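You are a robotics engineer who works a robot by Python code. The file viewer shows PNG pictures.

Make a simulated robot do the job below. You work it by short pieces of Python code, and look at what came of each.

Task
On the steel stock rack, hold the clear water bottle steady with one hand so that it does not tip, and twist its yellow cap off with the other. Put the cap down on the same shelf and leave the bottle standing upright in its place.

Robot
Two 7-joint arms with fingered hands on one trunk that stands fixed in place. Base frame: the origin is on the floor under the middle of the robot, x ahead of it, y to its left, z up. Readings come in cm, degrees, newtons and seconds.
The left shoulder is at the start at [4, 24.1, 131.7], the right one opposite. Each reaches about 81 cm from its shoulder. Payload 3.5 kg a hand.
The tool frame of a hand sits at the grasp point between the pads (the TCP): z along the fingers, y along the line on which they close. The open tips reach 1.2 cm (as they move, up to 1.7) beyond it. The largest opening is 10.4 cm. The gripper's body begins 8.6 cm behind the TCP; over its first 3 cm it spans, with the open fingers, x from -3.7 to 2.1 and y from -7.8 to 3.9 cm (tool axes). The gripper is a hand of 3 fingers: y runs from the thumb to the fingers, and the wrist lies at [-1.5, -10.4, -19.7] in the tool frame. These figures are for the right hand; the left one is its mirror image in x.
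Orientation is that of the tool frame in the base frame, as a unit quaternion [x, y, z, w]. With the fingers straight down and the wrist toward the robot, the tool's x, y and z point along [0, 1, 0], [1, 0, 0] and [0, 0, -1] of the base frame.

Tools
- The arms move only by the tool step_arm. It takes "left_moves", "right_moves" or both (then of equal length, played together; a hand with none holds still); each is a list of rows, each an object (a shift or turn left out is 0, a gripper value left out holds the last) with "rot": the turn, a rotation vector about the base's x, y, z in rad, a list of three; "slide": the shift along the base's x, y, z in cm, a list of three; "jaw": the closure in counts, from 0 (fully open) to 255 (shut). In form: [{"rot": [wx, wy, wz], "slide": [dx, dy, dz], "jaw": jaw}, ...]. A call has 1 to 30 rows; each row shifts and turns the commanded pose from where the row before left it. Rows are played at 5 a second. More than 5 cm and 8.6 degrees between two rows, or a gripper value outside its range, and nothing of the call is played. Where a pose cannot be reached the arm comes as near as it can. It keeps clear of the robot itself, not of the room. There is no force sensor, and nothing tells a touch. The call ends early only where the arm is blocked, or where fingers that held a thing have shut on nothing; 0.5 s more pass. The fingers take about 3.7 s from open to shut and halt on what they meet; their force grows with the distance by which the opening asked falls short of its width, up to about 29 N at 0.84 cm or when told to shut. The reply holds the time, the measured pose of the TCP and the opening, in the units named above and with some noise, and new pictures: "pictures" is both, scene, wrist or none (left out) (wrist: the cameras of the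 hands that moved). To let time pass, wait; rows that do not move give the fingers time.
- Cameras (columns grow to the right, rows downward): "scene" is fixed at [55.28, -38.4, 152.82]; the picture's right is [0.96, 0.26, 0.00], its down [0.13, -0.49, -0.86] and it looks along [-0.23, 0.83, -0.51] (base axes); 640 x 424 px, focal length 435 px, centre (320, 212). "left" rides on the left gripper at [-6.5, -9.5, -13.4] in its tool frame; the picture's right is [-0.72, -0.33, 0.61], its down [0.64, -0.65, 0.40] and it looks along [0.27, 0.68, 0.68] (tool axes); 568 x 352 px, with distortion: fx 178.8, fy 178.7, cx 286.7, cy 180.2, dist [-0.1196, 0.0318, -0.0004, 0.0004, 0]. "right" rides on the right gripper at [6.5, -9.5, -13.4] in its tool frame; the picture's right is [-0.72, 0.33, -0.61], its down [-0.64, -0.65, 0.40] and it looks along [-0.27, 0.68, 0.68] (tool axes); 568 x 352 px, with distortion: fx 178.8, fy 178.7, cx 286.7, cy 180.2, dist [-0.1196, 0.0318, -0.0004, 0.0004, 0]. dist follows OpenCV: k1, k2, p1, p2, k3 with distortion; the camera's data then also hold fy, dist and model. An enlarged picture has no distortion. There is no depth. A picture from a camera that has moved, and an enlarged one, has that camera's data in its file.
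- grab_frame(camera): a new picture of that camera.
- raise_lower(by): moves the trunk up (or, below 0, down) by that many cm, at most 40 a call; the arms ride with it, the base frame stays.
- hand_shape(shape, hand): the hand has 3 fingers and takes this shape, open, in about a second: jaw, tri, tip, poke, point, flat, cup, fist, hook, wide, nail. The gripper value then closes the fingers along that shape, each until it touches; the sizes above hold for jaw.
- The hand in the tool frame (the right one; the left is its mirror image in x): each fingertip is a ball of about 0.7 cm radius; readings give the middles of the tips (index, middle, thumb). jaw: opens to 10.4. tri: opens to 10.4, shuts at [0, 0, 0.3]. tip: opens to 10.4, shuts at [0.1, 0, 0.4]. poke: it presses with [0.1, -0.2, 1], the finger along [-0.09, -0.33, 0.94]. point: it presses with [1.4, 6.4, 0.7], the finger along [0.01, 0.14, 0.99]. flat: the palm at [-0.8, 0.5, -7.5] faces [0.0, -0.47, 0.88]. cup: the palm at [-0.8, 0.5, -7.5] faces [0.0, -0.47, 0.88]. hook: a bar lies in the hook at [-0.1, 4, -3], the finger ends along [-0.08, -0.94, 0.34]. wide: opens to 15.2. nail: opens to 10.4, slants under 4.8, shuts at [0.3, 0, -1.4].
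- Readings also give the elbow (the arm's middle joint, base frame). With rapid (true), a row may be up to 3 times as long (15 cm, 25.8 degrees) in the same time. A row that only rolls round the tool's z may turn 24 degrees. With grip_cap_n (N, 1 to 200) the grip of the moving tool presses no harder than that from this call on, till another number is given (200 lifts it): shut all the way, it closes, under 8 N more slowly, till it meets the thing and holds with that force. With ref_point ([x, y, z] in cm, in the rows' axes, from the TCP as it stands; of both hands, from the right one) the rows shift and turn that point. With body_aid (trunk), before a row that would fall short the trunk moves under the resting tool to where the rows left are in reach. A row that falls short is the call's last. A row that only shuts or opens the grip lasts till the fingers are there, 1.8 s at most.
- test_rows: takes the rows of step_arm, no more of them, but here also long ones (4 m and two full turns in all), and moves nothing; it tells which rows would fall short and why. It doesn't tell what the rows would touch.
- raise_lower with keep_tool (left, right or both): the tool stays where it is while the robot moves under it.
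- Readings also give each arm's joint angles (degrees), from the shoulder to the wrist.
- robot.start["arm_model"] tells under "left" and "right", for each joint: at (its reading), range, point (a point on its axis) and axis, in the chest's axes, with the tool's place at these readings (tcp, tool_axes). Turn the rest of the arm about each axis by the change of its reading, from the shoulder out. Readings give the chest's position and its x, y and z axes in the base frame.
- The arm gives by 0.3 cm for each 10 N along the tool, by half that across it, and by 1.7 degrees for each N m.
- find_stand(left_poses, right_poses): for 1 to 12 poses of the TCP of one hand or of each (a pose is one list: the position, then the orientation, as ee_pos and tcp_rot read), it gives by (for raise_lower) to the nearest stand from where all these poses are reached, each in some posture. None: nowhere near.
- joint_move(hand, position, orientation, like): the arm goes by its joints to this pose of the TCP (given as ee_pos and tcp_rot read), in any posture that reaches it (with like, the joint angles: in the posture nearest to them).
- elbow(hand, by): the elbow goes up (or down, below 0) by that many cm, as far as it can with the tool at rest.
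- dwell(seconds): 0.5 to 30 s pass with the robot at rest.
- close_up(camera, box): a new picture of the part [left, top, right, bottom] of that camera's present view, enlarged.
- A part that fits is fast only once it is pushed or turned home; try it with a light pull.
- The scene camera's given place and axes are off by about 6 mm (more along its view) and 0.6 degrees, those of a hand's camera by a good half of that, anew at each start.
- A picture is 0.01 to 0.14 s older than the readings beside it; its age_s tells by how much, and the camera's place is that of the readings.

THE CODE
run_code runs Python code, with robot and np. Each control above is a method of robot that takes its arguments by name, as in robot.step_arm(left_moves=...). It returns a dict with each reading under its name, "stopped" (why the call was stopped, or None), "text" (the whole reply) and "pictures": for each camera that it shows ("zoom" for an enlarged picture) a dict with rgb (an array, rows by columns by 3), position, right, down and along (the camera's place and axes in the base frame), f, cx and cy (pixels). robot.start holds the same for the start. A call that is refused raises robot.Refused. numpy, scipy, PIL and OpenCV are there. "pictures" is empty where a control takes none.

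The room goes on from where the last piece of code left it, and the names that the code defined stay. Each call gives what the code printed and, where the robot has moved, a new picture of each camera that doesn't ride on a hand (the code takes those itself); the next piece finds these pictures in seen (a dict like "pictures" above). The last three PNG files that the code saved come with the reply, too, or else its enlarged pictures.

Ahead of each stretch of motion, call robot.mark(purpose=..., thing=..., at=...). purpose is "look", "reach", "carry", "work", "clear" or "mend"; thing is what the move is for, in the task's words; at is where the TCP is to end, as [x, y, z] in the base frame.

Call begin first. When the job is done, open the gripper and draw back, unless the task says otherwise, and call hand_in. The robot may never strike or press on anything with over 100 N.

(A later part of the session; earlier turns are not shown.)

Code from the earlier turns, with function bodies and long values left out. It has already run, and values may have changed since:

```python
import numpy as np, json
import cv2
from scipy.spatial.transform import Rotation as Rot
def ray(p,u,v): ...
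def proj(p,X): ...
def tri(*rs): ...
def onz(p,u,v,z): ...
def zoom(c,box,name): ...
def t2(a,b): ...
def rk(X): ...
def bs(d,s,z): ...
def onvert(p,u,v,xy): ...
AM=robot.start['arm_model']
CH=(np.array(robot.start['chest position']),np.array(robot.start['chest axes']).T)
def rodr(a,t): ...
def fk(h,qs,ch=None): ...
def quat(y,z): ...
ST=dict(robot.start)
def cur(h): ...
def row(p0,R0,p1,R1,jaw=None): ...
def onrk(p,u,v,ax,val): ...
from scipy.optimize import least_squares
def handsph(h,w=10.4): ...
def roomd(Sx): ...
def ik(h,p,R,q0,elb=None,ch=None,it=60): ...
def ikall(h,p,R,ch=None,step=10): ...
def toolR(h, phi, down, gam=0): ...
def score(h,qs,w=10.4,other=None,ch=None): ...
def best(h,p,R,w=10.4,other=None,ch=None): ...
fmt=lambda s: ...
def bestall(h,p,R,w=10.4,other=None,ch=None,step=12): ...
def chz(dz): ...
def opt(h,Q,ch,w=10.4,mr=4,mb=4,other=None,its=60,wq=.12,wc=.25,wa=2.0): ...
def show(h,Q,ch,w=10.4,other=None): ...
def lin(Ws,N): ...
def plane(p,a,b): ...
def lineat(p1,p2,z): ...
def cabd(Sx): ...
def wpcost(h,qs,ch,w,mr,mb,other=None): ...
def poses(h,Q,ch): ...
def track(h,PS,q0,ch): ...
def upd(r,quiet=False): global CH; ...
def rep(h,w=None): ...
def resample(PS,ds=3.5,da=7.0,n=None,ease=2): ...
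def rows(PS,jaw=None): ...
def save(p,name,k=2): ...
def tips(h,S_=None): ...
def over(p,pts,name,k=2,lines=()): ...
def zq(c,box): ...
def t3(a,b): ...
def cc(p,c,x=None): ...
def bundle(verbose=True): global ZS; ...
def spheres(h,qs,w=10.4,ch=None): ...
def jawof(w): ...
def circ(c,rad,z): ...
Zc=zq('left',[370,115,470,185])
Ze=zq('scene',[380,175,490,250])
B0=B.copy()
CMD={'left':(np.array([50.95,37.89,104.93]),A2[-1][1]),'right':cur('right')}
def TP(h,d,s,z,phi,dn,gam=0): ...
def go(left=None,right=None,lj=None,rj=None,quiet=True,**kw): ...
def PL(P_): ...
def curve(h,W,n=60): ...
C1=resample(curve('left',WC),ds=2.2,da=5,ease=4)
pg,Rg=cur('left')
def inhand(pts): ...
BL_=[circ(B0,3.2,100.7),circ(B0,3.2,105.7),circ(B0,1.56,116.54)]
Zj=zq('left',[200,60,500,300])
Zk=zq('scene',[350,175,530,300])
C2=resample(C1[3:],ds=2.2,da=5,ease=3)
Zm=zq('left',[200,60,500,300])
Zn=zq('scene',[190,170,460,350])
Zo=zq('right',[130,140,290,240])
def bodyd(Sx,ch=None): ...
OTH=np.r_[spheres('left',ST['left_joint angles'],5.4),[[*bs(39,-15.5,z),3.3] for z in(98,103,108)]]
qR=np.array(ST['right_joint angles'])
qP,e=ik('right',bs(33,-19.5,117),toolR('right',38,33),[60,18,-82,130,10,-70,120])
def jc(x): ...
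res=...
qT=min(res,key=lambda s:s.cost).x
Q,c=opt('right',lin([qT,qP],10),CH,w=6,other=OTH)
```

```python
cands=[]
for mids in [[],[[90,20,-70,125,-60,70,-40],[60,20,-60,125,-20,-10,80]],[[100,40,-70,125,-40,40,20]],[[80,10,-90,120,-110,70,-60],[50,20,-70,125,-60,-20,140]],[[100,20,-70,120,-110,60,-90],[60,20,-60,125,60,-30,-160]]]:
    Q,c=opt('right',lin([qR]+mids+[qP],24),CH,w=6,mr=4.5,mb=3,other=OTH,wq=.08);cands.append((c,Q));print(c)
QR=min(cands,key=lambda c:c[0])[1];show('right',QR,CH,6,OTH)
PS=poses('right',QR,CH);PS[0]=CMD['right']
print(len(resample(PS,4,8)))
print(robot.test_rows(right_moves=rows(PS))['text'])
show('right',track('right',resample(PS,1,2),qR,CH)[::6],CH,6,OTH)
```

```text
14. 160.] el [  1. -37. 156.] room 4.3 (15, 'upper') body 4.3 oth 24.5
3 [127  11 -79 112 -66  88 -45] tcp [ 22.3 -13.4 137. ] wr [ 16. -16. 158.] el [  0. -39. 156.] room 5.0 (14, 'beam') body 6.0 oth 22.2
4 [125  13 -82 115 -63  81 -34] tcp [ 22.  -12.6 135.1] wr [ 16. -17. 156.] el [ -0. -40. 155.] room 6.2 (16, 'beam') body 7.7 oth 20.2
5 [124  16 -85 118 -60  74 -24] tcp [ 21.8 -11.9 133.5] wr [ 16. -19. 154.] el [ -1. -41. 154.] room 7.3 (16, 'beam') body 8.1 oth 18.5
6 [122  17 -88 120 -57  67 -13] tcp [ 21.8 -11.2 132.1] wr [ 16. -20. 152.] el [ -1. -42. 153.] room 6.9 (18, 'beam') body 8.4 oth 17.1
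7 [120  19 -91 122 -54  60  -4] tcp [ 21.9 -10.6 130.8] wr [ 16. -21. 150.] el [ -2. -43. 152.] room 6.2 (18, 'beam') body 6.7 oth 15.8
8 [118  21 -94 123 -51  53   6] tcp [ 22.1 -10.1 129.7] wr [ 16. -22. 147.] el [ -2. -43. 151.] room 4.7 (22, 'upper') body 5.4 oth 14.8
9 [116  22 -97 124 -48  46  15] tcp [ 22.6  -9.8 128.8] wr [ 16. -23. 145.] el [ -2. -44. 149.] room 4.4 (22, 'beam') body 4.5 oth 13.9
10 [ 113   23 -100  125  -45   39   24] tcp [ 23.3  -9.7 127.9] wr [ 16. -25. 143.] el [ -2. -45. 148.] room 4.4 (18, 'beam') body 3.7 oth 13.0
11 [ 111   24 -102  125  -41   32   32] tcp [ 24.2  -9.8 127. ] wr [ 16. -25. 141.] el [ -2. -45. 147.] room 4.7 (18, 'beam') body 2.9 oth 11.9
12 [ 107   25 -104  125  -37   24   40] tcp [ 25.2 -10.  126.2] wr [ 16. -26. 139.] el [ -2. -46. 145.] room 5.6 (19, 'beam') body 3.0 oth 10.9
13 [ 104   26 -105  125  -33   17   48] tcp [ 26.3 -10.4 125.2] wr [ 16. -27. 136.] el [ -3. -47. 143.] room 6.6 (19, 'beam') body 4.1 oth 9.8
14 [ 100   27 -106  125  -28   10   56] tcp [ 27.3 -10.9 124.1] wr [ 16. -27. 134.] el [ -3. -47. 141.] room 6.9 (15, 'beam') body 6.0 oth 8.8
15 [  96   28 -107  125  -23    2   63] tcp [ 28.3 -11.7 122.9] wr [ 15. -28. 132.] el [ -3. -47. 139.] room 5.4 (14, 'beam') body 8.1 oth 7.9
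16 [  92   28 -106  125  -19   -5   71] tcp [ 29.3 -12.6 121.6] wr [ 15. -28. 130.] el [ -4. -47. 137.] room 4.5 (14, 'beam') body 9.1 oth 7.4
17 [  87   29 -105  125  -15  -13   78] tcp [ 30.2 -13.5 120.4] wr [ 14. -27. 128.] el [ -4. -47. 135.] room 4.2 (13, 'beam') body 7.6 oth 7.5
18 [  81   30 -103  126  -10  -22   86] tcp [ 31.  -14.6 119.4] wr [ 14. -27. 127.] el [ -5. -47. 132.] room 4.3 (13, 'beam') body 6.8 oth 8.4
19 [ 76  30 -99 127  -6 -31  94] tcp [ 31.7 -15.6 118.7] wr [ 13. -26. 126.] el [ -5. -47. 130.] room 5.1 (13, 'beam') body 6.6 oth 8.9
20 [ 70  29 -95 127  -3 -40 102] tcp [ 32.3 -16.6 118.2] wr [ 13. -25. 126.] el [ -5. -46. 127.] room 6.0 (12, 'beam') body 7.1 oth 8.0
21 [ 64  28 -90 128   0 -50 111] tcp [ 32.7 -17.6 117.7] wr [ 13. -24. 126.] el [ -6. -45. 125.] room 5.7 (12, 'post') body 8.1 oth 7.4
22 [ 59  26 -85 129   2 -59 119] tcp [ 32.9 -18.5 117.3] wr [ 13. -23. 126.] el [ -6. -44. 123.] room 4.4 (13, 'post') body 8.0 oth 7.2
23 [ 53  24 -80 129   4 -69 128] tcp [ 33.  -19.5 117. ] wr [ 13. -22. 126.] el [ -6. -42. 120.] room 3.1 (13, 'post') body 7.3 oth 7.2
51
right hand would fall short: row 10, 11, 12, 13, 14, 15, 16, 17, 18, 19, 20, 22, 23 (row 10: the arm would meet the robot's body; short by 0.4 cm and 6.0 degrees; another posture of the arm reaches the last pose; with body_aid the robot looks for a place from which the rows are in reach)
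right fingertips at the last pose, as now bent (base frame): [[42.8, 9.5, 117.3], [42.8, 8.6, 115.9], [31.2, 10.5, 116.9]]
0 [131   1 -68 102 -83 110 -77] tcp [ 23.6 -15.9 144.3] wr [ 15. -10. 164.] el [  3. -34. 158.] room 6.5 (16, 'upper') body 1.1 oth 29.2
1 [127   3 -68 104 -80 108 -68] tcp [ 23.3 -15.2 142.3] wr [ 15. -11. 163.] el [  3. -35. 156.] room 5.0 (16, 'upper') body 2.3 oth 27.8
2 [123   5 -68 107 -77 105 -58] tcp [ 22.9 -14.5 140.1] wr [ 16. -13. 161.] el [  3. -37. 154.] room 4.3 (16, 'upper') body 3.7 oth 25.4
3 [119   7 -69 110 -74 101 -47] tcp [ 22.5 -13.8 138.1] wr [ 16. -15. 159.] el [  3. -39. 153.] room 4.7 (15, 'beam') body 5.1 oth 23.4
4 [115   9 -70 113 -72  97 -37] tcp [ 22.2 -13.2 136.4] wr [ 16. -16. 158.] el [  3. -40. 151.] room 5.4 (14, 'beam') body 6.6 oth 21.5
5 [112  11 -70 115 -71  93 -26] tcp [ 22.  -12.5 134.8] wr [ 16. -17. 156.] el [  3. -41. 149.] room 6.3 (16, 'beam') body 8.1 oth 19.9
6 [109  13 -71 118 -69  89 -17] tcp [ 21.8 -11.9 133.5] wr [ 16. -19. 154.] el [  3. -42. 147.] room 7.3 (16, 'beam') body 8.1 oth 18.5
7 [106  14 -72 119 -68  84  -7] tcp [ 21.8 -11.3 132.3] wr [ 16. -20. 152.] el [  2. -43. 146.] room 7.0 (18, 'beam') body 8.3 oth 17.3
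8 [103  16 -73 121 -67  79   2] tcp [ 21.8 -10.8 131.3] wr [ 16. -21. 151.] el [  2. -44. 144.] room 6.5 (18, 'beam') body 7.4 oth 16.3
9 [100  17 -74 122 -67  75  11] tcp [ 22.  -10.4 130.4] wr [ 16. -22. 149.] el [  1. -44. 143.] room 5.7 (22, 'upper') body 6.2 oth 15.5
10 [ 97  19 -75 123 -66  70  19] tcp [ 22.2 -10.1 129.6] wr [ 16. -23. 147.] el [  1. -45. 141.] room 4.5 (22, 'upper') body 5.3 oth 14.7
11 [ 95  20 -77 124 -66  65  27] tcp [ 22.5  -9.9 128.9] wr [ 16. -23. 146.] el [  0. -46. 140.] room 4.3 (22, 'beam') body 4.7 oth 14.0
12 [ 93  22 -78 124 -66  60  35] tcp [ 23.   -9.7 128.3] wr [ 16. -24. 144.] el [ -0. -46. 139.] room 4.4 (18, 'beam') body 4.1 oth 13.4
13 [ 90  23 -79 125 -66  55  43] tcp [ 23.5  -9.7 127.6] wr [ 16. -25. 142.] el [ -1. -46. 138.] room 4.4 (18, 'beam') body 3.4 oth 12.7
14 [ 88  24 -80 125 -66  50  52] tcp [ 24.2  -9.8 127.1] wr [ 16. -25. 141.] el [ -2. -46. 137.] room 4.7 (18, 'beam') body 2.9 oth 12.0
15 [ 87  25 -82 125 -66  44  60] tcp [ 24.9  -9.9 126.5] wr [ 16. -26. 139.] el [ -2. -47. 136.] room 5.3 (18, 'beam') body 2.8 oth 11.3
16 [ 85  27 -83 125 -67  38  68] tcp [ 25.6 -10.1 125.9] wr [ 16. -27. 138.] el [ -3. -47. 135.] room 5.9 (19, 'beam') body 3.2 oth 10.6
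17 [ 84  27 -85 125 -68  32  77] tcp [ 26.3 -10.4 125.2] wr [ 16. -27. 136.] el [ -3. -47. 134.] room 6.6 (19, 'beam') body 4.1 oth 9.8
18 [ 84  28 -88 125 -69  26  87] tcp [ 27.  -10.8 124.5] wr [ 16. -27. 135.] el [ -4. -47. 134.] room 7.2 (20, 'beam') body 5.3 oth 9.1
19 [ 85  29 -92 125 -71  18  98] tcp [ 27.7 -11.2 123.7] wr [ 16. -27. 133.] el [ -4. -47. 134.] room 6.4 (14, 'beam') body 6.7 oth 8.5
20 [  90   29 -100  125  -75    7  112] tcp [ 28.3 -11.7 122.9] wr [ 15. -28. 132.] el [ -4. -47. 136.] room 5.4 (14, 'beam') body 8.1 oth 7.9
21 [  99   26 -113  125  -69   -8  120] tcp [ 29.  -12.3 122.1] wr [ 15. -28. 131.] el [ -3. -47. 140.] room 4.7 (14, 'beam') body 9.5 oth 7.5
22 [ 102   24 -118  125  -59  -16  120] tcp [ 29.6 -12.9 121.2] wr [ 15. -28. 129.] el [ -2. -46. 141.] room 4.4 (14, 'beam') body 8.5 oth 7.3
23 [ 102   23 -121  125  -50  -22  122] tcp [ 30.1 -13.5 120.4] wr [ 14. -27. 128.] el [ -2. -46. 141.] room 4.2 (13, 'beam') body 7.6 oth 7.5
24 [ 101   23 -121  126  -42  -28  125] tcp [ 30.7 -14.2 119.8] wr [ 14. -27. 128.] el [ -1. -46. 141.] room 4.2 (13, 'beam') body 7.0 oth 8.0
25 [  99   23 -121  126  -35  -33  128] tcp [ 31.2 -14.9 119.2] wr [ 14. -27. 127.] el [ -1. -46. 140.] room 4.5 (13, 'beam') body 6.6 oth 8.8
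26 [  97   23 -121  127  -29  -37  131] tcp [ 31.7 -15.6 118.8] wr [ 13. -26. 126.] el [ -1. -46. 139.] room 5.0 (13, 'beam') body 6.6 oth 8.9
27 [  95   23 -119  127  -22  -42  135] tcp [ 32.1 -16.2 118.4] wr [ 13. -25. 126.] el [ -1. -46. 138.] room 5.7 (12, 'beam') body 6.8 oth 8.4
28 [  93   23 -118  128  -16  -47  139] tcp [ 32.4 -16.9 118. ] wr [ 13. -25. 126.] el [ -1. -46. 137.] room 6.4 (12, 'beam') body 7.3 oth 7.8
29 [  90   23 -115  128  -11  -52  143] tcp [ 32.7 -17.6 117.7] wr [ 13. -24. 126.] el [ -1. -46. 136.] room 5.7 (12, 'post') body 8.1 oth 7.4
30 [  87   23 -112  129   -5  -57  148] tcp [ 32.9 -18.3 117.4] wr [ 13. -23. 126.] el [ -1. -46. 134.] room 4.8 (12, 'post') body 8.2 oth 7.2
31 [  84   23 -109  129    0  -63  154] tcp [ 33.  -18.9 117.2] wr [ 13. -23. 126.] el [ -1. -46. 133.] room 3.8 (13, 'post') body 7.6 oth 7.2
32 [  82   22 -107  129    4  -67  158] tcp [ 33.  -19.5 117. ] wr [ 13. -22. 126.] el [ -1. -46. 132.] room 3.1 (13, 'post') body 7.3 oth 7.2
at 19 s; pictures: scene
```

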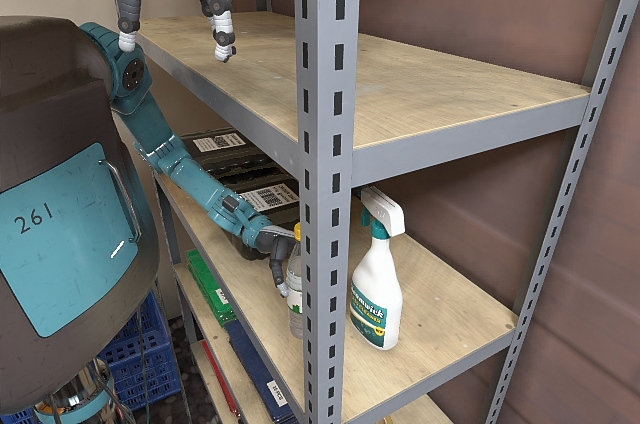

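```python
lo,hi=np.array(AM['right']['range']).T
def chd(dz): return (CH[0]+[-.15*dz,0,dz],Rot.from_rotvec([0,-np.radians(.233*dz),0]).as_matrix()@CH[1])
phis=list(range(-5,76,10));print(' '*10,' '.join('%9d'%p for p in phis))
for br in ['same','flipneg']:
 print(br)
 for dz in [0,-3,-6,-10]:
  for dn in [30,35,40,45]:
    o=[]
    for phi in phis:
        sol=[x for x in ikall('right',bs(39,-15.5,116),toolR('right',phi,dn),chd(dz),3) if x[1]<60 and ((x[5]>0 and x[4]<0) if br=='same' else (x[5]<0 and x[6]<0))]
        sol=[(min((x-lo).min(),(hi-x).min()),x) for x in sol if bodyd(spheres('right',x,5,chd(dz)),chd(dz))[2:7].min()>1]
        if sol:m,x=max(sol,key=lambda a:a[0]);o.append('%3d(J%3d)'%(m,x[0]))
        else:o.append('        -')
    print('%4d %4d '%(dz,dn),' '.join(o))
```

```text
-5         5        15        25        35        45        55        65        75
same
   0   30    2(J 82)   6(J 89)   7(J 99)   4(J111)         -         -   8(J 29)  26(J 42)  41(J 70)
   0   35    2(J 82)   7(J 87)  10(J 97)   8(J110)         -         -   7(J 43)  24(J 47)  40(J 72)
   0   40    2(J 82)   8(J 83)  11(J 92)  12(J106)   6(J118)         -   8(J 58)  23(J 58)  39(J 75)
   0   45    2(J 82)   8(J 82)  12(J 89)  15(J 99)  13(J112)   8(J 99)  11(J 74)  23(J 69)  37(J 77)
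  -3   30    1(J 89)   7(J 90)   9(J102)   7(J116)         -         -   8(J 39)  26(J 47)  41(J 74)
  -3   35    2(J 89)   8(J 88)  11(J 98)  11(J112)   3(J120)         -   9(J 54)  25(J 56)  40(J 78)
  -3   40    2(J 89)   8(J 90)  13(J 95)  15(J107)  11(J122)   5(J 93)  12(J 70)  25(J 67)  39(J 80)
  -3   45    2(J 89)   7(J 89)  13(J 90)  17(J 99)  17(J113)  13(J104)  16(J 84)  26(J 75)  38(J 81)
  -6   30          -   7(J 96)  11(J104)  10(J120)         -         -  10(J 49)  27(J 54)  40(J 91)
  -6   35    1(J 97)   8(J 96)  13(J 99)  15(J113)   8(J122)   4(J 89)  12(J 65)  27(J 65)  39(J 94)
  -6   40    1(J 97)   8(J 95)  14(J 93)  17(J106)  15(J124)  11(J100)  16(J 80)  28(J 73)  39(J 93)
  -6   45    1(J 96)   7(J 97)  14(J 92)  19(J 97)  21(J112)  18(J109)  20(J 93)  30(J 84)  38(J 87)
 -10   30          -   7(J105)  14(J106)  15(J121)   7(J123)   4(J 86)  14(J 65)  29(J 66)  37(J101)
 -10   35    1(J106)   7(J105)  15(J101)  19(J113)  15(J125)  11(J 98)  17(J 79)  30(J 83)  37(J107)
 -10   40    1(J106)   7(J104)  14(J103)  20(J105)  22(J122)  18(J110)  22(J 91)  31(J102)  37(J109)
 -10   45    1(J105)   7(J103)  13(J101)  19(J 97)  25(J106)  25(J123)  27(J107)  31(J115)  37(J105)
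flipneg
   0   30    1(J 82)   5(J 92)   8(J 99)  10(J104)  13(J108)  13(J109)  14(J107)  16(J104)  25(J 96)
   0   35    1(J 86)   4(J 96)   6(J103)   8(J110)  11(J114)  12(J113)  12(J112)  13(J109)  19(J103)
   0   40          -   2(J101)   4(J108)   7(J114)   9(J118)  11(J119)  10(J118)  11(J114)  16(J108)
   0   45          -         -   2(J114)   3(J120)   5(J123)   8(J124)   9(J123)   9(J119)  13(J113)
  -3   30    1(J 89)   5(J 97)   8(J105)  11(J112)  14(J116)  15(J115)  14(J114)  17(J109)  24(J103)
  -3   35    1(J 92)   4(J102)   7(J109)   9(J116)  12(J120)  14(J121)  13(J118)  15(J115)  20(J109)
  -3   40          -   2(J106)   5(J116)   6(J122)   9(J124)  11(J127)  12(J124)  13(J120)  17(J114)
  -3   45          -         -   2(J122)   4(J128)   6(J130)   9(J130)  10(J129)  11(J125)  13(J120)
  -6   30          -   5(J103)   8(J111)  12(J118)  15(J122)  16(J123)  16(J120)  17(J116)  25(J108)
  -6   35          -   4(J107)   7(J117)   9(J124)  12(J126)  15(J129)  14(J126)  15(J122)  20(J114)
  -6   40          -   3(J114)   5(J124)   7(J128)  10(J132)  13(J133)  13(J131)  13(J127)  17(J121)
  -6   45          -   1(J122)   2(J130)   4(J136)   7(J138)   9(J138)  12(J136)  12(J132)  15(J126)
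 -10   30          -   5(J113)   9(J121)  12(J128)  15(J132)  18(J133)  17(J130)  19(J124)  24(J117)
 -10   35    1(J106)   4(J120)   8(J127)  10(J135)  13(J136)  17(J137)  16(J134)  17(J129)  21(J122)
 -10   40          -   3(J126)   5(J136)   8(J141)  10(J144)  14(J143)  14(J139)  15(J134)  19(J127)
 -10   45          -   1(J137)   2(J144)   4(J149)   7(J150)  10(J148)  13(J146)  14(J139)  17(J132)
at 19 s; pictures: none, as the robot has not moved
```

```python
CAP=bs(39.03,-15.45,116.55)
robot.mark(purpose='reach',thing='yellow cap',at=[float(CAP[0]),float(CAP[1]),116.0])
r=upd(robot.hand_shape(shape='tip',hand='right'))
Zb2=zq('scene',[105,0,255,100]);over(cc(Zb2,'scene'),tips('right'),'scene')
Zr2=zq('right',[165,125,425,295]);over(cc(Zr2,'right'),tips('right'),'right')
```

```text
time_s: 19.6
left_ee_pos: [38.5, 16.59, 104.19]
left_tcp_rot: [0.42, 0.713, -0.282, 0.485]
left_width: 5.36
left_shape: jaw
left_fingertips: [[-0.69, 3.27, 0.38], [1.14, 3.34, 0.38], [-0.12, -3.51, 0.31]]
left_joint angles: [-20.2, 39.6, -19.6, 122.9, -17.6, -17.7, 121.8]
left_elbow: [-3.25, 42.41, 114.55]
right_ee_pos: [27.77, 5.48, 144.46]
right_tcp_rot: [0.706, 0.708, 0.001, 0.0]
right_width: 9.83
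right_shape: tip
right_fingertips: [[0.09, 5.79, 0.32], [-0.87, -0.26, -4.51], [0.04, -5.86, 0.16]]
right_joint angles: [131.1, 1.0, -68.4, 102.0, -82.9, 110.6, -77.3]
right_elbow: [25.86, -21.89, 157.7]
trunk travel left (down, up): [-47.3, 28.1]
chest position: [1.14, -0.08, 137.86]
chest axes: [[0.9995, 0.0, -0.0309], [0.0, 1.0, 0.0002], [0.0309, -0.0002, 0.9995]]
at 20 s; pictures: scene, scene.png, right.png
```

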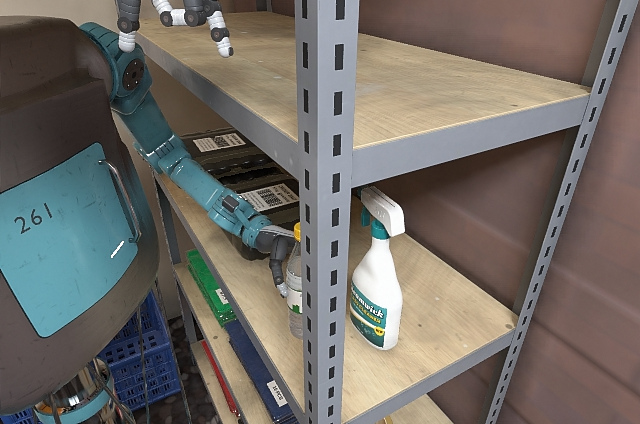

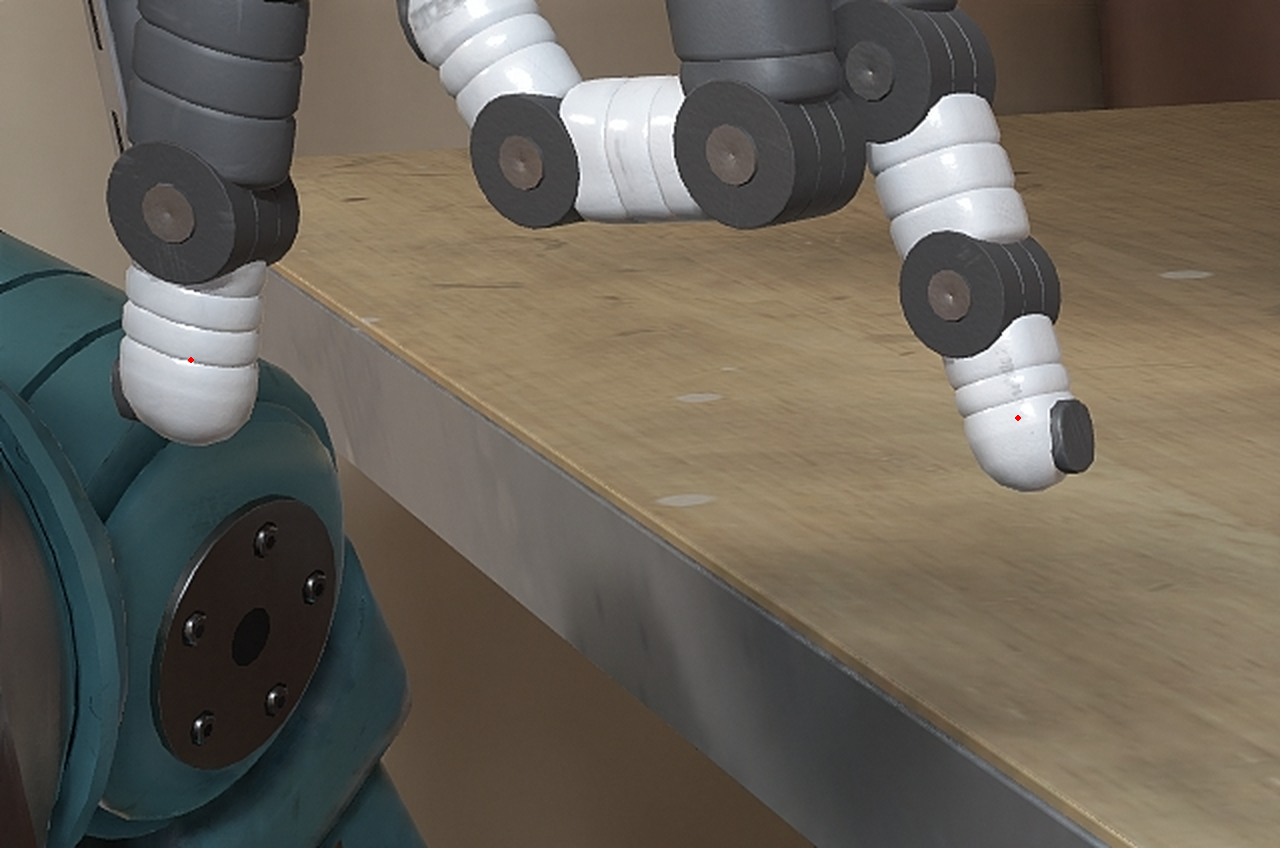

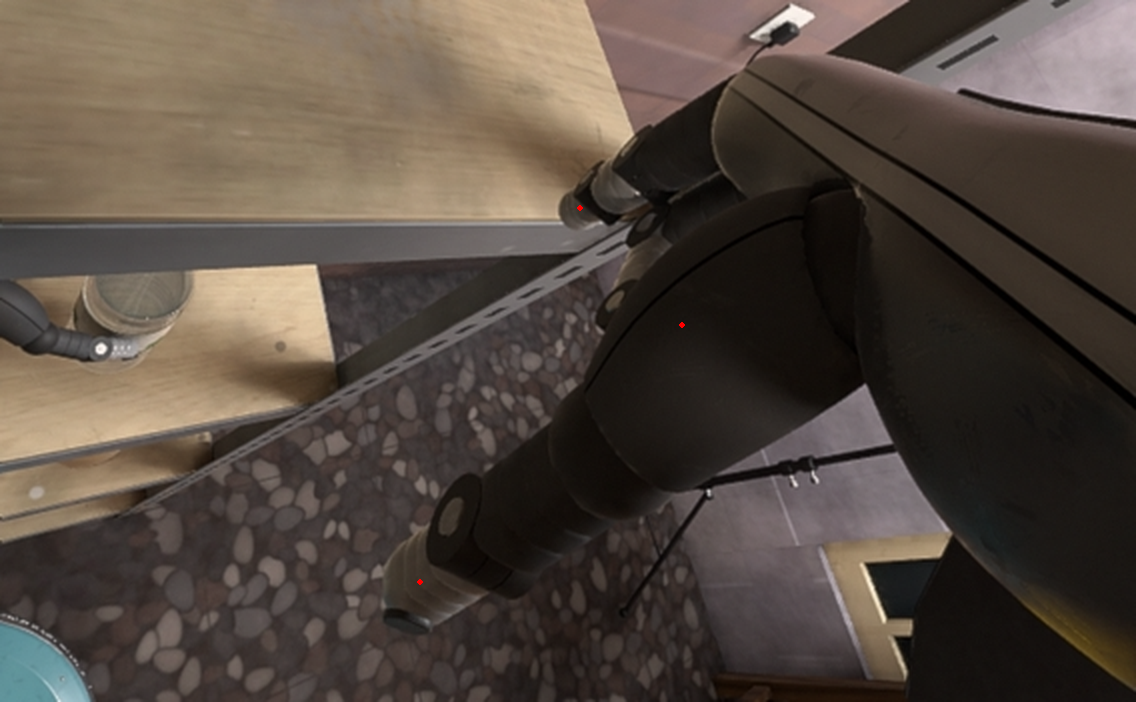

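```python
qR=np.array(ST['right_joint angles']);CMD['right']=(np.array([27.85,5.52,144.3]),cur('right')[1])
RDN=32
qP,e=ik('right',bs(34.2,-18.6,116.8),toolR('right',33,RDN),[50,18,-78,130,4,-70,120]);print(qP,e,fmt(score('right',qP,5,OTH)))
for mb,wq in [(6,.08),(7,.15)]:
    Q=QR.copy();Q[0]=qR;Q[-1]=qP
    Q,c=opt('right',Q,CH,w=5.5,mr=4.5,mb=mb,other=OTH,wq=wq)
    PS=poses('right',Q,CH);PS[0]=CMD['right']
    print(len(resample(PS,4,8.3)));show('right',Q[::2],CH,5.5,OTH)
    print(robot.test_rows(right_moves=rows(resample(PS,4,8,n=30,ease=0),jawof(5.2)))['text'])
    print(track('right',resample(PS,1,2),qR,CH)[-1])
```

```text
[ 45.95  17.34 -76.31 127.21  -2.55 -75.21 125.52] 0.0038612993110242575 {'room': 4.3, 'what': (13, 'post'), 'arm': 13.6, 'body': 6.1, 'other': 6.2, 'lim': 17.0}
49
0 [131   1 -68 102 -83 111 -77] tcp [ 23.5 -15.8 144.4] wr [ 15. -10. 164.] el [  3. -34. 158.] room 6.7 (16, 'upper') body 1.1 oth 29.3
1 [127  10 -77 106 -67  95 -58] tcp [ 22.8 -15.3 138.9] wr [ 17. -16. 161.] el [  1. -38. 156.] room 4.3 (15, 'beam') body 7.1 oth 24.6
2 [124  16 -84 112 -60  82 -37] tcp [ 22.2 -14.3 135.1] wr [ 18. -20. 156.] el [ -1. -41. 154.] room 6.2 (16, 'beam') body 9.9 oth 20.9
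3 [120  21 -90 118 -55  68 -16] tcp [ 22.1 -13.4 131.9] wr [ 17. -23. 152.] el [ -2. -43. 152.] room 6.5 (18, 'beam') body 10.1 oth 18.0
4 [117  25 -96 122 -51  54   4] tcp [ 22.6 -12.7 129.3] wr [ 16. -25. 147.] el [ -3. -45. 150.] room 4.3 (22, 'upper') body 7.8 oth 15.5
5 [ 111   27 -101  124  -46   39   22] tcp [ 24.3 -12.5 127.1] wr [ 16. -27. 142.] el [ -4. -46. 147.] room 4.3 (18, 'beam') body 6.5 oth 12.9
6 [ 105   28 -104  123  -39   24   38] tcp [ 26.9 -12.8 125.3] wr [ 16. -29. 137.] el [ -4. -47. 143.] room 5.6 (19, 'beam') body 5.9 oth 10.2
7 [  97   29 -106  123  -31    8   54] tcp [ 29.3 -13.4 123.4] wr [ 16. -29. 133.] el [ -4. -47. 139.] room 6.3 (14, 'beam') body 8.7 oth 8.3
8 [  87   29 -104  123  -22   -9   69] tcp [ 31.4 -14.5 121. ] wr [ 15. -28. 129.] el [ -4. -47. 135.] room 4.4 (13, 'beam') body 10.5 oth 8.0
9 [ 76  29 -99 124 -14 -26  84] tcp [ 33.1 -15.9 119.2] wr [ 15. -26. 126.] el [ -5. -47. 130.] room 4.5 (13, 'beam') body 7.8 oth 7.8
10 [ 64  26 -91 125  -8 -45 101] tcp [ 34.2 -17.2 118.1] wr [ 14. -24. 125.] el [ -5. -45. 125.] room 6.2 (12, 'beam') body 7.6 oth 6.9
11 [ 52  21 -81 127  -4 -65 117] tcp [ 34.4 -18.2 117.2] wr [ 14. -21. 125.] el [ -5. -41. 119.] room 5.0 (13, 'post') body 7.1 oth 6.7
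every row is in reach
right fingertips at the last pose, as now bent (base frame): [[43.0, 10.2, 116.7], [36.1, 6.9, 118.4], [31.5, 12.5, 116.7]]
[ 70.86  18.51 -98.14 127.21   1.42 -75.45 151.76]
49
0 [131   1 -68 102 -83 111 -77] tcp [ 23.5 -15.8 144.4] wr [ 15. -10. 164.] el [  3. -34. 158.] room 6.7 (16, 'upper') body 1.1 oth 29.3
1 [125  10 -76 106 -69  97 -58] tcp [ 22.9 -16.  138.9] wr [ 17. -17. 161.] el [  1. -39. 155.] room 4.2 (15, 'beam') body 7.7 oth 24.9
2 [120  17 -82 112 -60  84 -38] tcp [ 22.2 -15.1 135.1] wr [ 18. -22. 156.] el [ -1. -42. 152.] room 6.2 (16, 'beam') body 10.5 oth 21.3
3 [116  23 -87 118 -54  70 -19] tcp [ 21.9 -14.2 132.2] wr [ 17. -25. 151.] el [ -3. -44. 150.] room 6.4 (22, 'post') body 10.6 oth 18.6
4 [111  28 -93 122 -49  56   0] tcp [ 22.3 -13.5 129.8] wr [ 16. -27. 146.] el [ -4. -46. 147.] room 4.0 (22, 'upper') body 8.1 oth 16.3
5 [105  31 -97 123 -44  42  18] tcp [ 24.2 -13.4 127.6] wr [ 16. -29. 141.] el [ -5. -47. 144.] room 4.2 (18, 'beam') body 7.2 oth 13.7
6 [  98   32 -100  123  -38   26   35] tcp [ 27.1 -13.9 125.8] wr [ 16. -30. 136.] el [ -5. -48. 140.] room 5.5 (19, 'beam') body 6.9 oth 11.0
7 [  89   32 -101  123  -31    9   51] tcp [ 29.6 -14.5 123.7] wr [ 16. -30. 131.] el [ -5. -48. 136.] room 5.7 (14, 'beam') body 9.7 oth 9.2
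8 [ 80  31 -99 123 -24  -9  67] tcp [ 31.8 -15.4 121.2] wr [ 15. -29. 127.] el [ -5. -47. 132.] room 4.3 (13, 'beam') body 10.7 oth 9.0
9 [ 70  30 -95 124 -17 -27  84] tcp [ 33.5 -16.6 119.4] wr [ 14. -26. 125.] el [ -6. -46. 127.] room 4.5 (13, 'beam') body 8.0 oth 7.6
10 [ 60  26 -88 125 -11 -46 100] tcp [ 34.4 -17.7 118.2] wr [ 14. -24. 124.] el [ -5. -44. 123.] room 6.2 (12, 'beam') body 7.6 oth 6.7
11 [ 51  21 -81 127  -5 -66 117] tcp [ 34.5 -18.4 117.2] wr [ 14. -21. 125.] el [ -5. -41. 119.] room 4.9 (13, 'post') body 7.0 oth 6.6
every row is in reach
right fingertips at the last pose, as now bent (base frame): [[43.0, 10.2, 116.7], [36.1, 6.9, 118.4], [31.5, 12.5, 116.7]]
[ 58.38  19.06 -87.19 127.21  -0.57 -75.55 138.7 ]
at 20 s; pictures: scene
```

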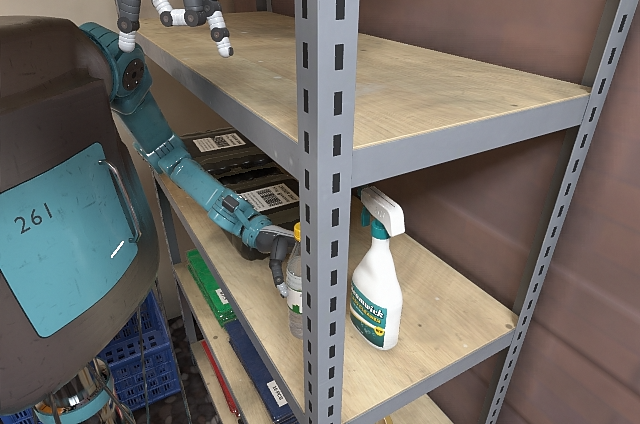

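```python
R1=resample(PS,4,8.2,ease=1);print(len(R1));k=len(R1)-31
robot.mark(purpose='reach',thing='yellow cap',at=[float(CAP[0]),float(CAP[1]),116.0])
r=go(right=R1[:k+1],rj=jawof(5.4))
t=robot.test_rows(right_moves=rows(R1[k:]))['text'];print(t)
if not r['stopped'] and t.startswith('every row'):
    r=go(right=R1[k:],rj=jawof(5.4),pictures='both',quiet=False)
    Zr3=zq('right',[165,125,425,295]);over(cc(Zr3,'right'),tips('right'),'right',lines=[circ(CAP,1.56,116.55)])
    Zl3=zq('left',[300,40,560,210]);over(cc(Zl3,'left'),tips('right'),'left',lines=[circ(CAP,1.56,116.55)])
    Zs3=zq('scene',[200,170,350,270]);over(cc(Zs3,'scene'),tips('right'),'scene',lines=[circ(CAP,1.56,116.55)]);ST4=dict(ST)
```

```text
49
right err [-0.04  0.18 -0.01] [0.18 0.37 0.06] tips [[-0.01, 3.36, 0.37], [-0.91, -0.43, -4.74], [0.04, -3.49, 0.34]]
right rack [ 23.48 -13.22 128.33] q [102.   29.9 -90.  122.3 -50.9  51.   15.8] w 5.21 elbow [ -4.67 -47.24 142.92] {'room': 4.3, 'what': (18, 'beam'), 'arm': 9.4, 'body': 7.5, 'other': 99.0, 'lim': 22.0}
every row is in reach
right fingertips at the last pose, as now bent (base frame): [[40.7, 10.7, 116.6], [36.0, 6.8, 118.5], [34.0, 12.0, 116.6]]
time_s: 30.0
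left_ee_pos: [38.49, 16.58, 104.19]
left_tcp_rot: [0.42, 0.713, -0.283, 0.485]
left_width: 5.34
left_shape: jaw
left_fingertips: [[-0.69, 3.27, 0.38], [1.04, 3.34, 0.44], [-0.03, -3.64, 0.27]]
left_joint angles: [-20.1, 39.6, -19.7, 122.8, -17.4, -17.8, 121.8]
left_elbow: [-3.37, 42.47, 114.77]
right_ee_pos: [37.24, 11.17, 116.66]
right_tcp_rot: [0.678, 0.551, 0.379, -0.307]
right_width: 5.21
right_shape: tip
right_fingertips: [[-0.01, 3.36, 0.37], [-0.91, -0.43, -4.74], [0.04, -3.49, 0.34]]
right_joint angles: [38.0, 15.4, -69.6, 127.0, -3.8, -73.8, 117.1]
right_elbow: [21.51, -29.41, 114.47]
right joints allow a turn about the tool's z of: [80.0, -350.0]
trunk travel left (down, up): [-47.3, 28.1]
chest position: [1.14, -0.08, 137.92]
chest axes: [[0.9995, 0.0, -0.0307], [0.0, 1.0, 0.0002], [0.0307, -0.0002, 0.9995]]
right err [-0.09  0.14 -0.14] [ 0.32 -0.15  0.16] tips [[-0.01, 3.36, 0.37], [-0.91, -0.43, -4.74], [0.04, -3.49, 0.34]]
right rack [ 34.23 -18.43 116.66] q [ 38.   15.4 -69.6 127.   -3.8 -73.8 117.1] w 5.21 elbow [ -5.59 -36.01 114.47] {'room': 4.2, 'what': (13, 'post'), 'arm': 13.7, 'body': 6.2, 'other': 99.0, 'lim': 17.0}
at 30 s; pictures: scene, right.png, left.png, scene.png
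```

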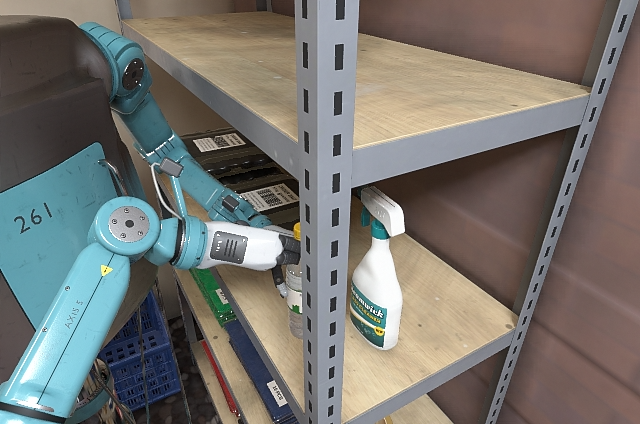

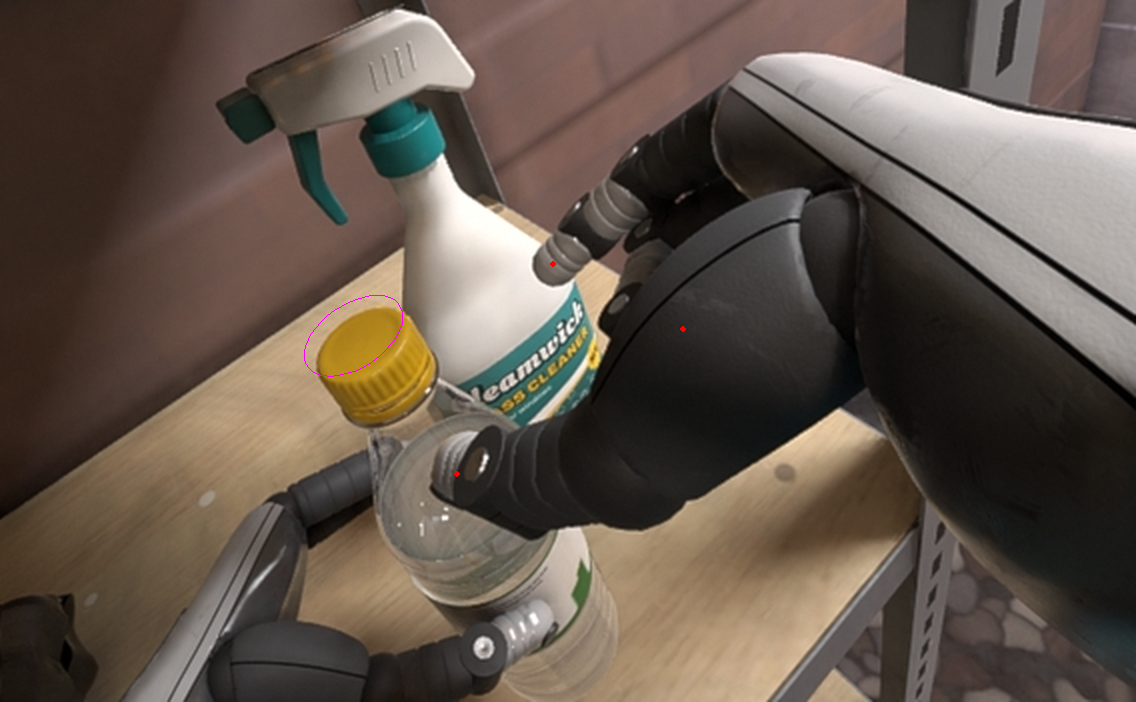

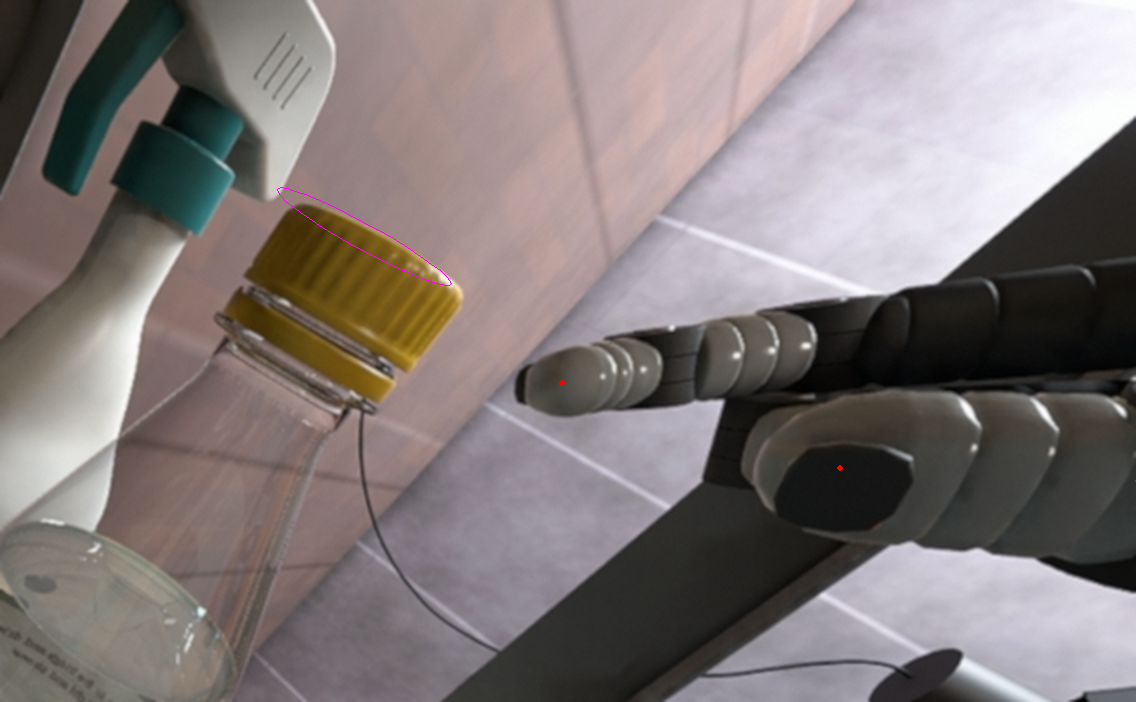

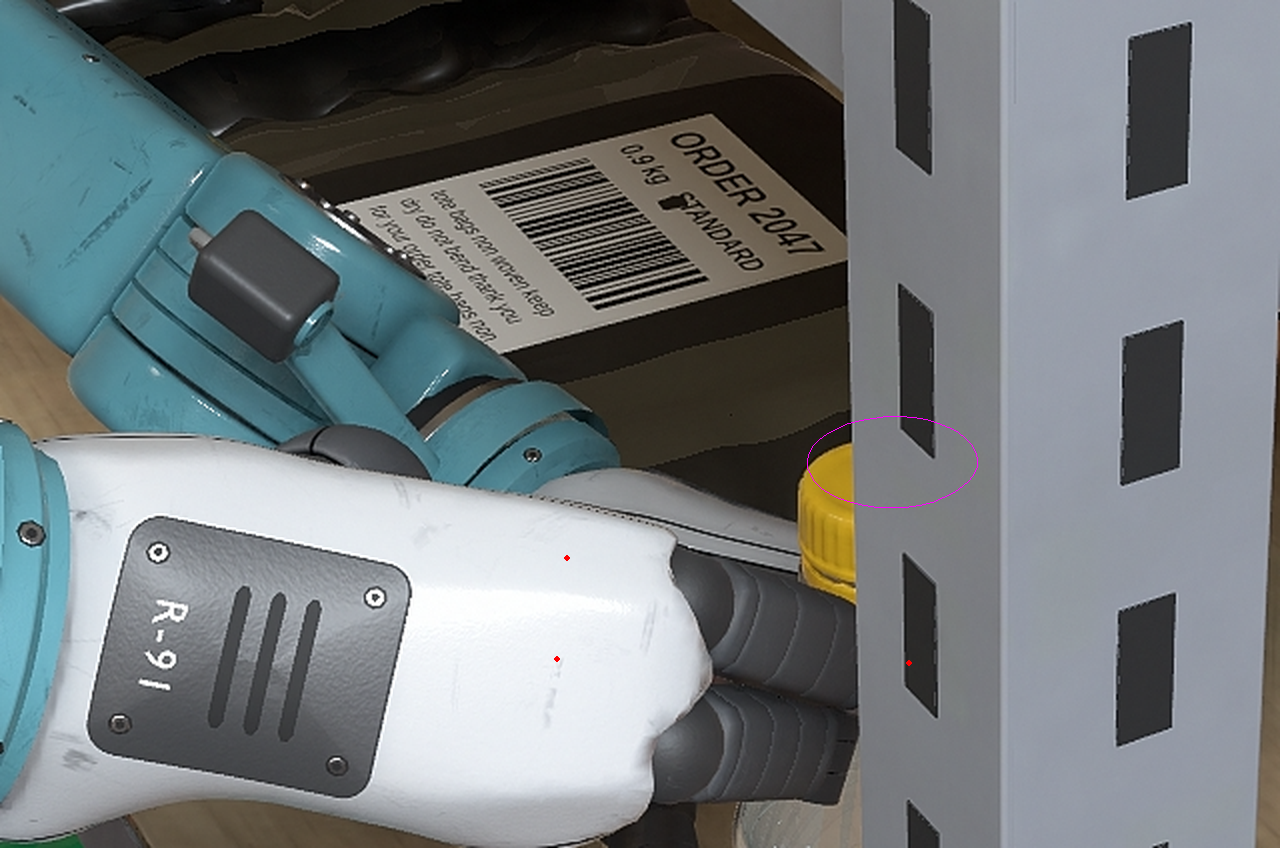

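```python
def ymask(p):
    hsv=cv2.cvtColor(np.ascontiguousarray(p['rgb']),cv2.COLOR_RGB2HSV);m=((hsv[...,0]>15)&(hsv[...,0]<32)&(hsv[...,1]>165)&(hsv[...,2]>40)).astype(np.uint8)
    return cv2.morphologyEx(m,cv2.MORPH_OPEN,np.ones((2,2),np.uint8))
DIRS=np.c_[np.cos(np.arange(36)*np.pi/18),np.sin(np.arange(36)*np.pi/18)]
def capmodel(X,r=1.56,h=1.85): return np.r_[circ(X,r-.2,X[2]),circ(X,r-.05,X[2]-.08),circ(X,r,X[2]-.22),circ(X,r+.02,X[2]-h)]
def fitcap(views,X0):
    sup=[]
    for p in views:
        v,u=np.nonzero(ymask(p));uv=np.c_[u,v]+.5;c=proj(p,X0-[0,0,.9])[0];rad=3.2*p['f']/((X0-p['position'])@p['along'])
        uv=uv[np.linalg.norm(uv-c,axis=1)<rad];sup.append((uv@DIRS.T).max(0)+.4)
    def res(x): return np.concatenate([((proj(p,capmodel(x[:3],x[3],x[4]))@DIRS.T).max(0)-s)/p['f']*((X0-p['position'])@p['along']) for p,s in zip(views,sup)])
    s=least_squares(res,np.r_[X0,1.56,1.85],loss='soft_l1',f_scale=.05);return s.x,np.abs(s.fun).mean()
x,e=fitcap([cc(Zr3,'right'),cc(Zl3,'left')],CAP);print(x,rk(x[:3]),e)
print('earlier',fitcap([cc(Zc,'left'),cc(Ze,'scene')],B0))
print('tri',tri(ray(cc(Zr3,'right'),357/2,343/2),ray(cc(Zl3,'left'),378/2,247/2)))
print('index tri',tri(ray(cc(Zr3,'right'),554/2,264/2),ray(cc(Zl3,'left'),568/2,381/2)),tips('right')[0])
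print('thumb tri',tri(ray(cc(Zr3,'right'),464/2,470/2),ray(cc(Zl3,'left'),850/2,468/2)),tips('right')[2])
print('left thumb',proj(cc(Zr3,'right'),tips('left')[2])*2)
print('knot',rk(onz(cc(Zr3,'right'),785/2,472/2,ZS)))
C=rk(x[:3])
def capP(phi,z,C_=None,dn=None,off=.35):
    C_=C if C_ is None else C_;R=Rot.from_matrix(toolR('right',phi,dn or RDN));return (bs(C_[0],C_[1],z)-R.apply([0,0,off]),R)
for dn in [32,36]:
  for p0 in [-8,-4,0,5]:
    seq=[CMD['right'],capP(25,115.9,dn=dn)]+[capP(p,115.9,dn=dn) for p in np.linspace(20,p0,6)]+[capP(p,115.9,dn=dn) for p in np.linspace(p0,70,11)[1:]]
    print(dn,p0,robot.test_rows(right_moves=rows(seq))['text'].split('\n')[0])
  show('right',track('right',seq,ST['right_joint angles'],CH)[[1,3,5,7,10,13,15,16,17]],CH,5,OTH)
```

```text
[ 38.22  16.34 116.42   1.49   1.78] [ 38.57 -15.47 116.42] 0.044571015936199845
earlier (array([ 60.19,  35.9 , 116.49,   1.51,   1.91]), np.float64(0.07199691625770387))
tri (array([ 38.18,  16.46, 116.51]), [0.01272969093305931, 0.012729690933056634])
index tri (array([ 40.54,  10.74, 116.52]), [0.01859905501557146, 0.018599055015581373]) [ 40.59  10.78 116.46]
thumb tri (array([ 33.96,  12.02, 116.56]), [0.00622789648329178, 0.0062278964832997545]) [ 33.89  12.19 116.51]
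left thumb [[529.14 622.95]]
knot [ 36.49 -29.46  94.67]
32 -8 right hand would fall short: row 3, 4, 5, 6, 7, 8, 9 (row 3: the arm would meet the robot's body; short by 0.0 cm and 3.0 degrees; another posture of the arm reaches the last pose; with body_aid the robot looks for a place from which the rows are in reach)
32 -4 right hand would fall short: row 4, 5, 6, 7, 8, 9 (row 4: the arm would meet the robot's body; short by 0.1 cm and 7.0 degrees; another posture of the arm reaches the last pose; with body_aid the robot looks for a place from which the rows are in reach)
32 0 right hand would fall short: row 4, 5, 6, 7, 8, 9 (row 4: the arm would meet the robot's body; short by 0.1 cm and 6.0 degrees; another posture of the arm reaches the last pose; with body_aid the robot looks for a place from which the rows are in reach)
32 5 right hand would fall short: row 4, 5, 6, 7, 8 (row 4: the arm would meet the robot's body; short by 0.1 cm and 4.0 degrees; another posture of the arm reaches the last pose; with body_aid the robot looks for a place from which the rows are in reach)
0 [ 37   2 -73 116 -15 -81 121] tcp [ 38.3 -15.6 116.1] wr [ 18. -14. 125.] el [ -1. -31. 114.] room 3.1 (22, 'beam') body 4.7 oth 3.6
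1 [ 35  -3 -75 114 -23 -89 125] tcp [ 38.3 -15.6 116.1] wr [ 18. -11. 125.] el [  0. -28. 113.] room 2.7 (22, 'beam') body 2.2 oth 3.6
2 [ 34  -7 -76 111 -28 -94 127] tcp [ 38.3 -15.5 116.1] wr [ 19.  -9. 125.] el [  1. -26. 113.] room 2.4 (22, 'beam') body 0.8 oth 3.6
3 [ 33 -11 -77 107 -33 -98 129] tcp [ 38.3 -15.5 116.1] wr [ 20.  -7. 125.] el [  2. -24. 113.] room 2.1 (22, 'beam') body 0.1 oth 3.6
4 [ 36   1 -73 116 -16 -82 121] tcp [ 38.3 -15.6 116.1] wr [ 18. -13. 125.] el [ -1. -30. 113.] room 3.1 (22, 'beam') body 4.5 oth 3.6
5 [ 43  11 -70 116   7 -62 111] tcp [ 38.4 -15.7 116.1] wr [ 18. -20. 125.] el [ -3. -36. 116.] room 3.8 (22, 'beam') body 9.9 oth 3.5
6 [ 51  16 -72 111  25 -47 100] tcp [ 38.4 -15.7 116.1] wr [ 20. -25. 125.] el [ -3. -40. 119.] room 3.7 (22, 'beam') body 12.6 oth 3.5
7 [ 56  18 -76 107  36 -39  93] tcp [ 38.4 -15.7 116.1] wr [ 21. -27. 125.] el [ -2. -41. 121.] room 3.3 (9, 'post') body 13.8 oth 3.5
8 [ 63  19 -81 103  51 -31  83] tcp [ 38.5 -15.8 116.1] wr [ 23. -29. 125.] el [ -1. -43. 124.] room 1.5 (9, 'post') body 14.8 oth 3.5
36 -8 every row is in reach
36 -4 every row is in reach
36 0 every row is in reach
36 5 every row is in reach
0 [ 39   0 -73 115 -12 -86 119] tcp [ 38.3 -15.6 116.1] wr [ 19. -13. 126.] el [  0. -31. 114.] room 2.2 (22, 'beam') body 4.6 oth 3.6
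1 [ 37  -5 -75 113 -19 -93 123] tcp [ 38.3 -15.6 116.1] wr [ 19. -11. 126.] el [  2. -28. 114.] room 1.8 (22, 'beam') body 2.3 oth 3.6
2 [ 36  -8 -76 110 -24 -98 125] tcp [ 38.3 -15.5 116.1] wr [ 20.  -8. 126.] el [  2. -27. 114.] room 1.6 (22, 'beam') body 1.1 oth 3.7
3 [  36  -12  -77  107  -29 -103  128] tcp [ 38.3 -15.5 116.1] wr [ 21.  -7. 126.] el [  3. -25. 114.] room 1.6 (22, 'beam') body 0.7 oth 3.7
4 [ 39   0 -73 115 -13 -86 119] tcp [ 38.3 -15.6 116.1] wr [ 19. -13. 126.] el [  0. -31. 114.] room 2.2 (22, 'beam') body 4.4 oth 3.6
5 [ 45  10 -70 116   9 -67 108] tcp [ 38.4 -15.7 116.1] wr [ 19. -20. 126.] el [ -2. -36. 116.] room 2.9 (22, 'beam') body 9.6 oth 3.6
6 [ 51  15 -70 112  26 -53  96] tcp [ 38.4 -15.7 116.1] wr [ 20. -24. 126.] el [ -2. -39. 119.] room 3.0 (22, 'beam') body 12.1 oth 3.5
7 [ 55  16 -72 108  37 -46  89] tcp [ 38.4 -15.7 116.1] wr [ 22. -26. 126.] el [ -2. -41. 121.] room 2.9 (22, 'beam') body 13.2 oth 3.5
8 [ 60  17 -76 104  50 -39  79] tcp [ 38.5 -15.7 116.1] wr [ 23. -28. 126.] el [ -1. -42. 123.] room 1.9 (9, 'post') body 14.1 oth 3.5
at 30 s; pictures: scene
```

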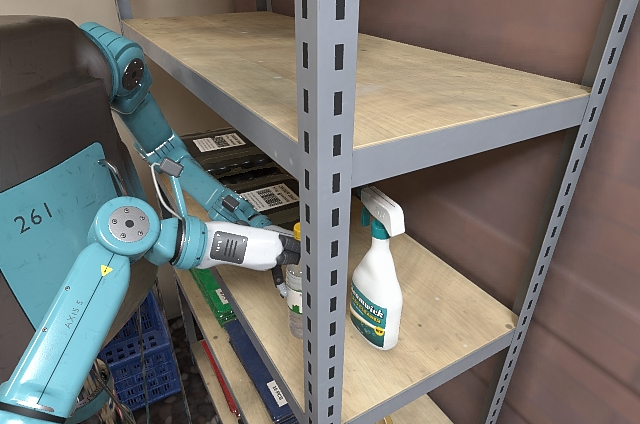

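```python
RDN=36;C=np.array([38.6,-15.42,116.45]);ZP=115.88
CMD['right']=(CMD['right'][0]+[-.08,.04,-.09],CMD['right'][1])
PH0,PH1=-8,70
mid=capP(27,116.1,C+[-1.2,-.65,0],35)
seq=[CMD['right'],mid]+[capP(p,ZP) for p in np.linspace(20,PH0,15)]
A=resample(seq,ds=1.6,da=6.5);print(len(A))
t=robot.test_rows(right_moves=rows(A))['text'];print(t)
def look(tag=''):
    global ZR,ZL
    ZR=cc(zq('right',[235,160,365,250]),'right');ZL=cc(zq('left',[320,55,450,155]),'left')
    X=bs(*C)
    over(ZR,tips('right')[[0,2]],'right',lines=[circ(X,1.56,X[2])]);over(ZL,tips('right')[[0,2]],'left',lines=[circ(X,1.56,X[2])])
    return ZR,ZL
if t.startswith('every'):
    robot.mark(purpose='reach',thing='yellow cap',at=[float(v) for v in A[-1][0]])
    r=go(right=A,rj=jawof(5.0),left=[CMD['left']]*len(A),lj=255,grip_cap_n=24)
    V0=look()
```

```text
11
every row is in reach
right fingertips at the last pose, as now bent (base frame): [[40.3, 13.7, 115.9], [34.3, 13.9, 118.2], [36.1, 19.1, 116.0]]
left err [-0.04 -0.03  0.16] [ 0.01 -0.35  0.09] tips [[-0.57, 3.21, 0.31], [0.96, 3.31, 0.39], [-0.03, -3.64, 0.27]]
left rack [ 38.95 -15.49 104.16] q [-20.1  39.6 -19.7 122.9 -17.4 -18.  121.7] w 4.97 elbow [ 27.82  32.22 114.71] {'room': 2.2, 'what': (15, 'spray'), 'arm': 3.6, 'body': 12.0, 'other': 99.0, 'lim': 21.0}
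right err [ 0.1  -0.09  0.15] [ 0.03 -0.05  2.92] tips [[0.07, 3.15, 0.47], [-0.91, -0.43, -4.74], [0.0, -3.28, 0.28]]
right rack [ 38.33 -15.51 116.24] q [  46.6  -16.4  -84.5   99.4  -21.  -115.3  143.8] w 4.97 elbow [  7.13 -25.52 117.98] {'room': 1.3, 'what': (22, 'beam'), 'arm': 5.8, 'body': 1.5, 'other': 99.0, 'lim': 0.0}
at 33 s; pictures: scene, right.png, left.png
```

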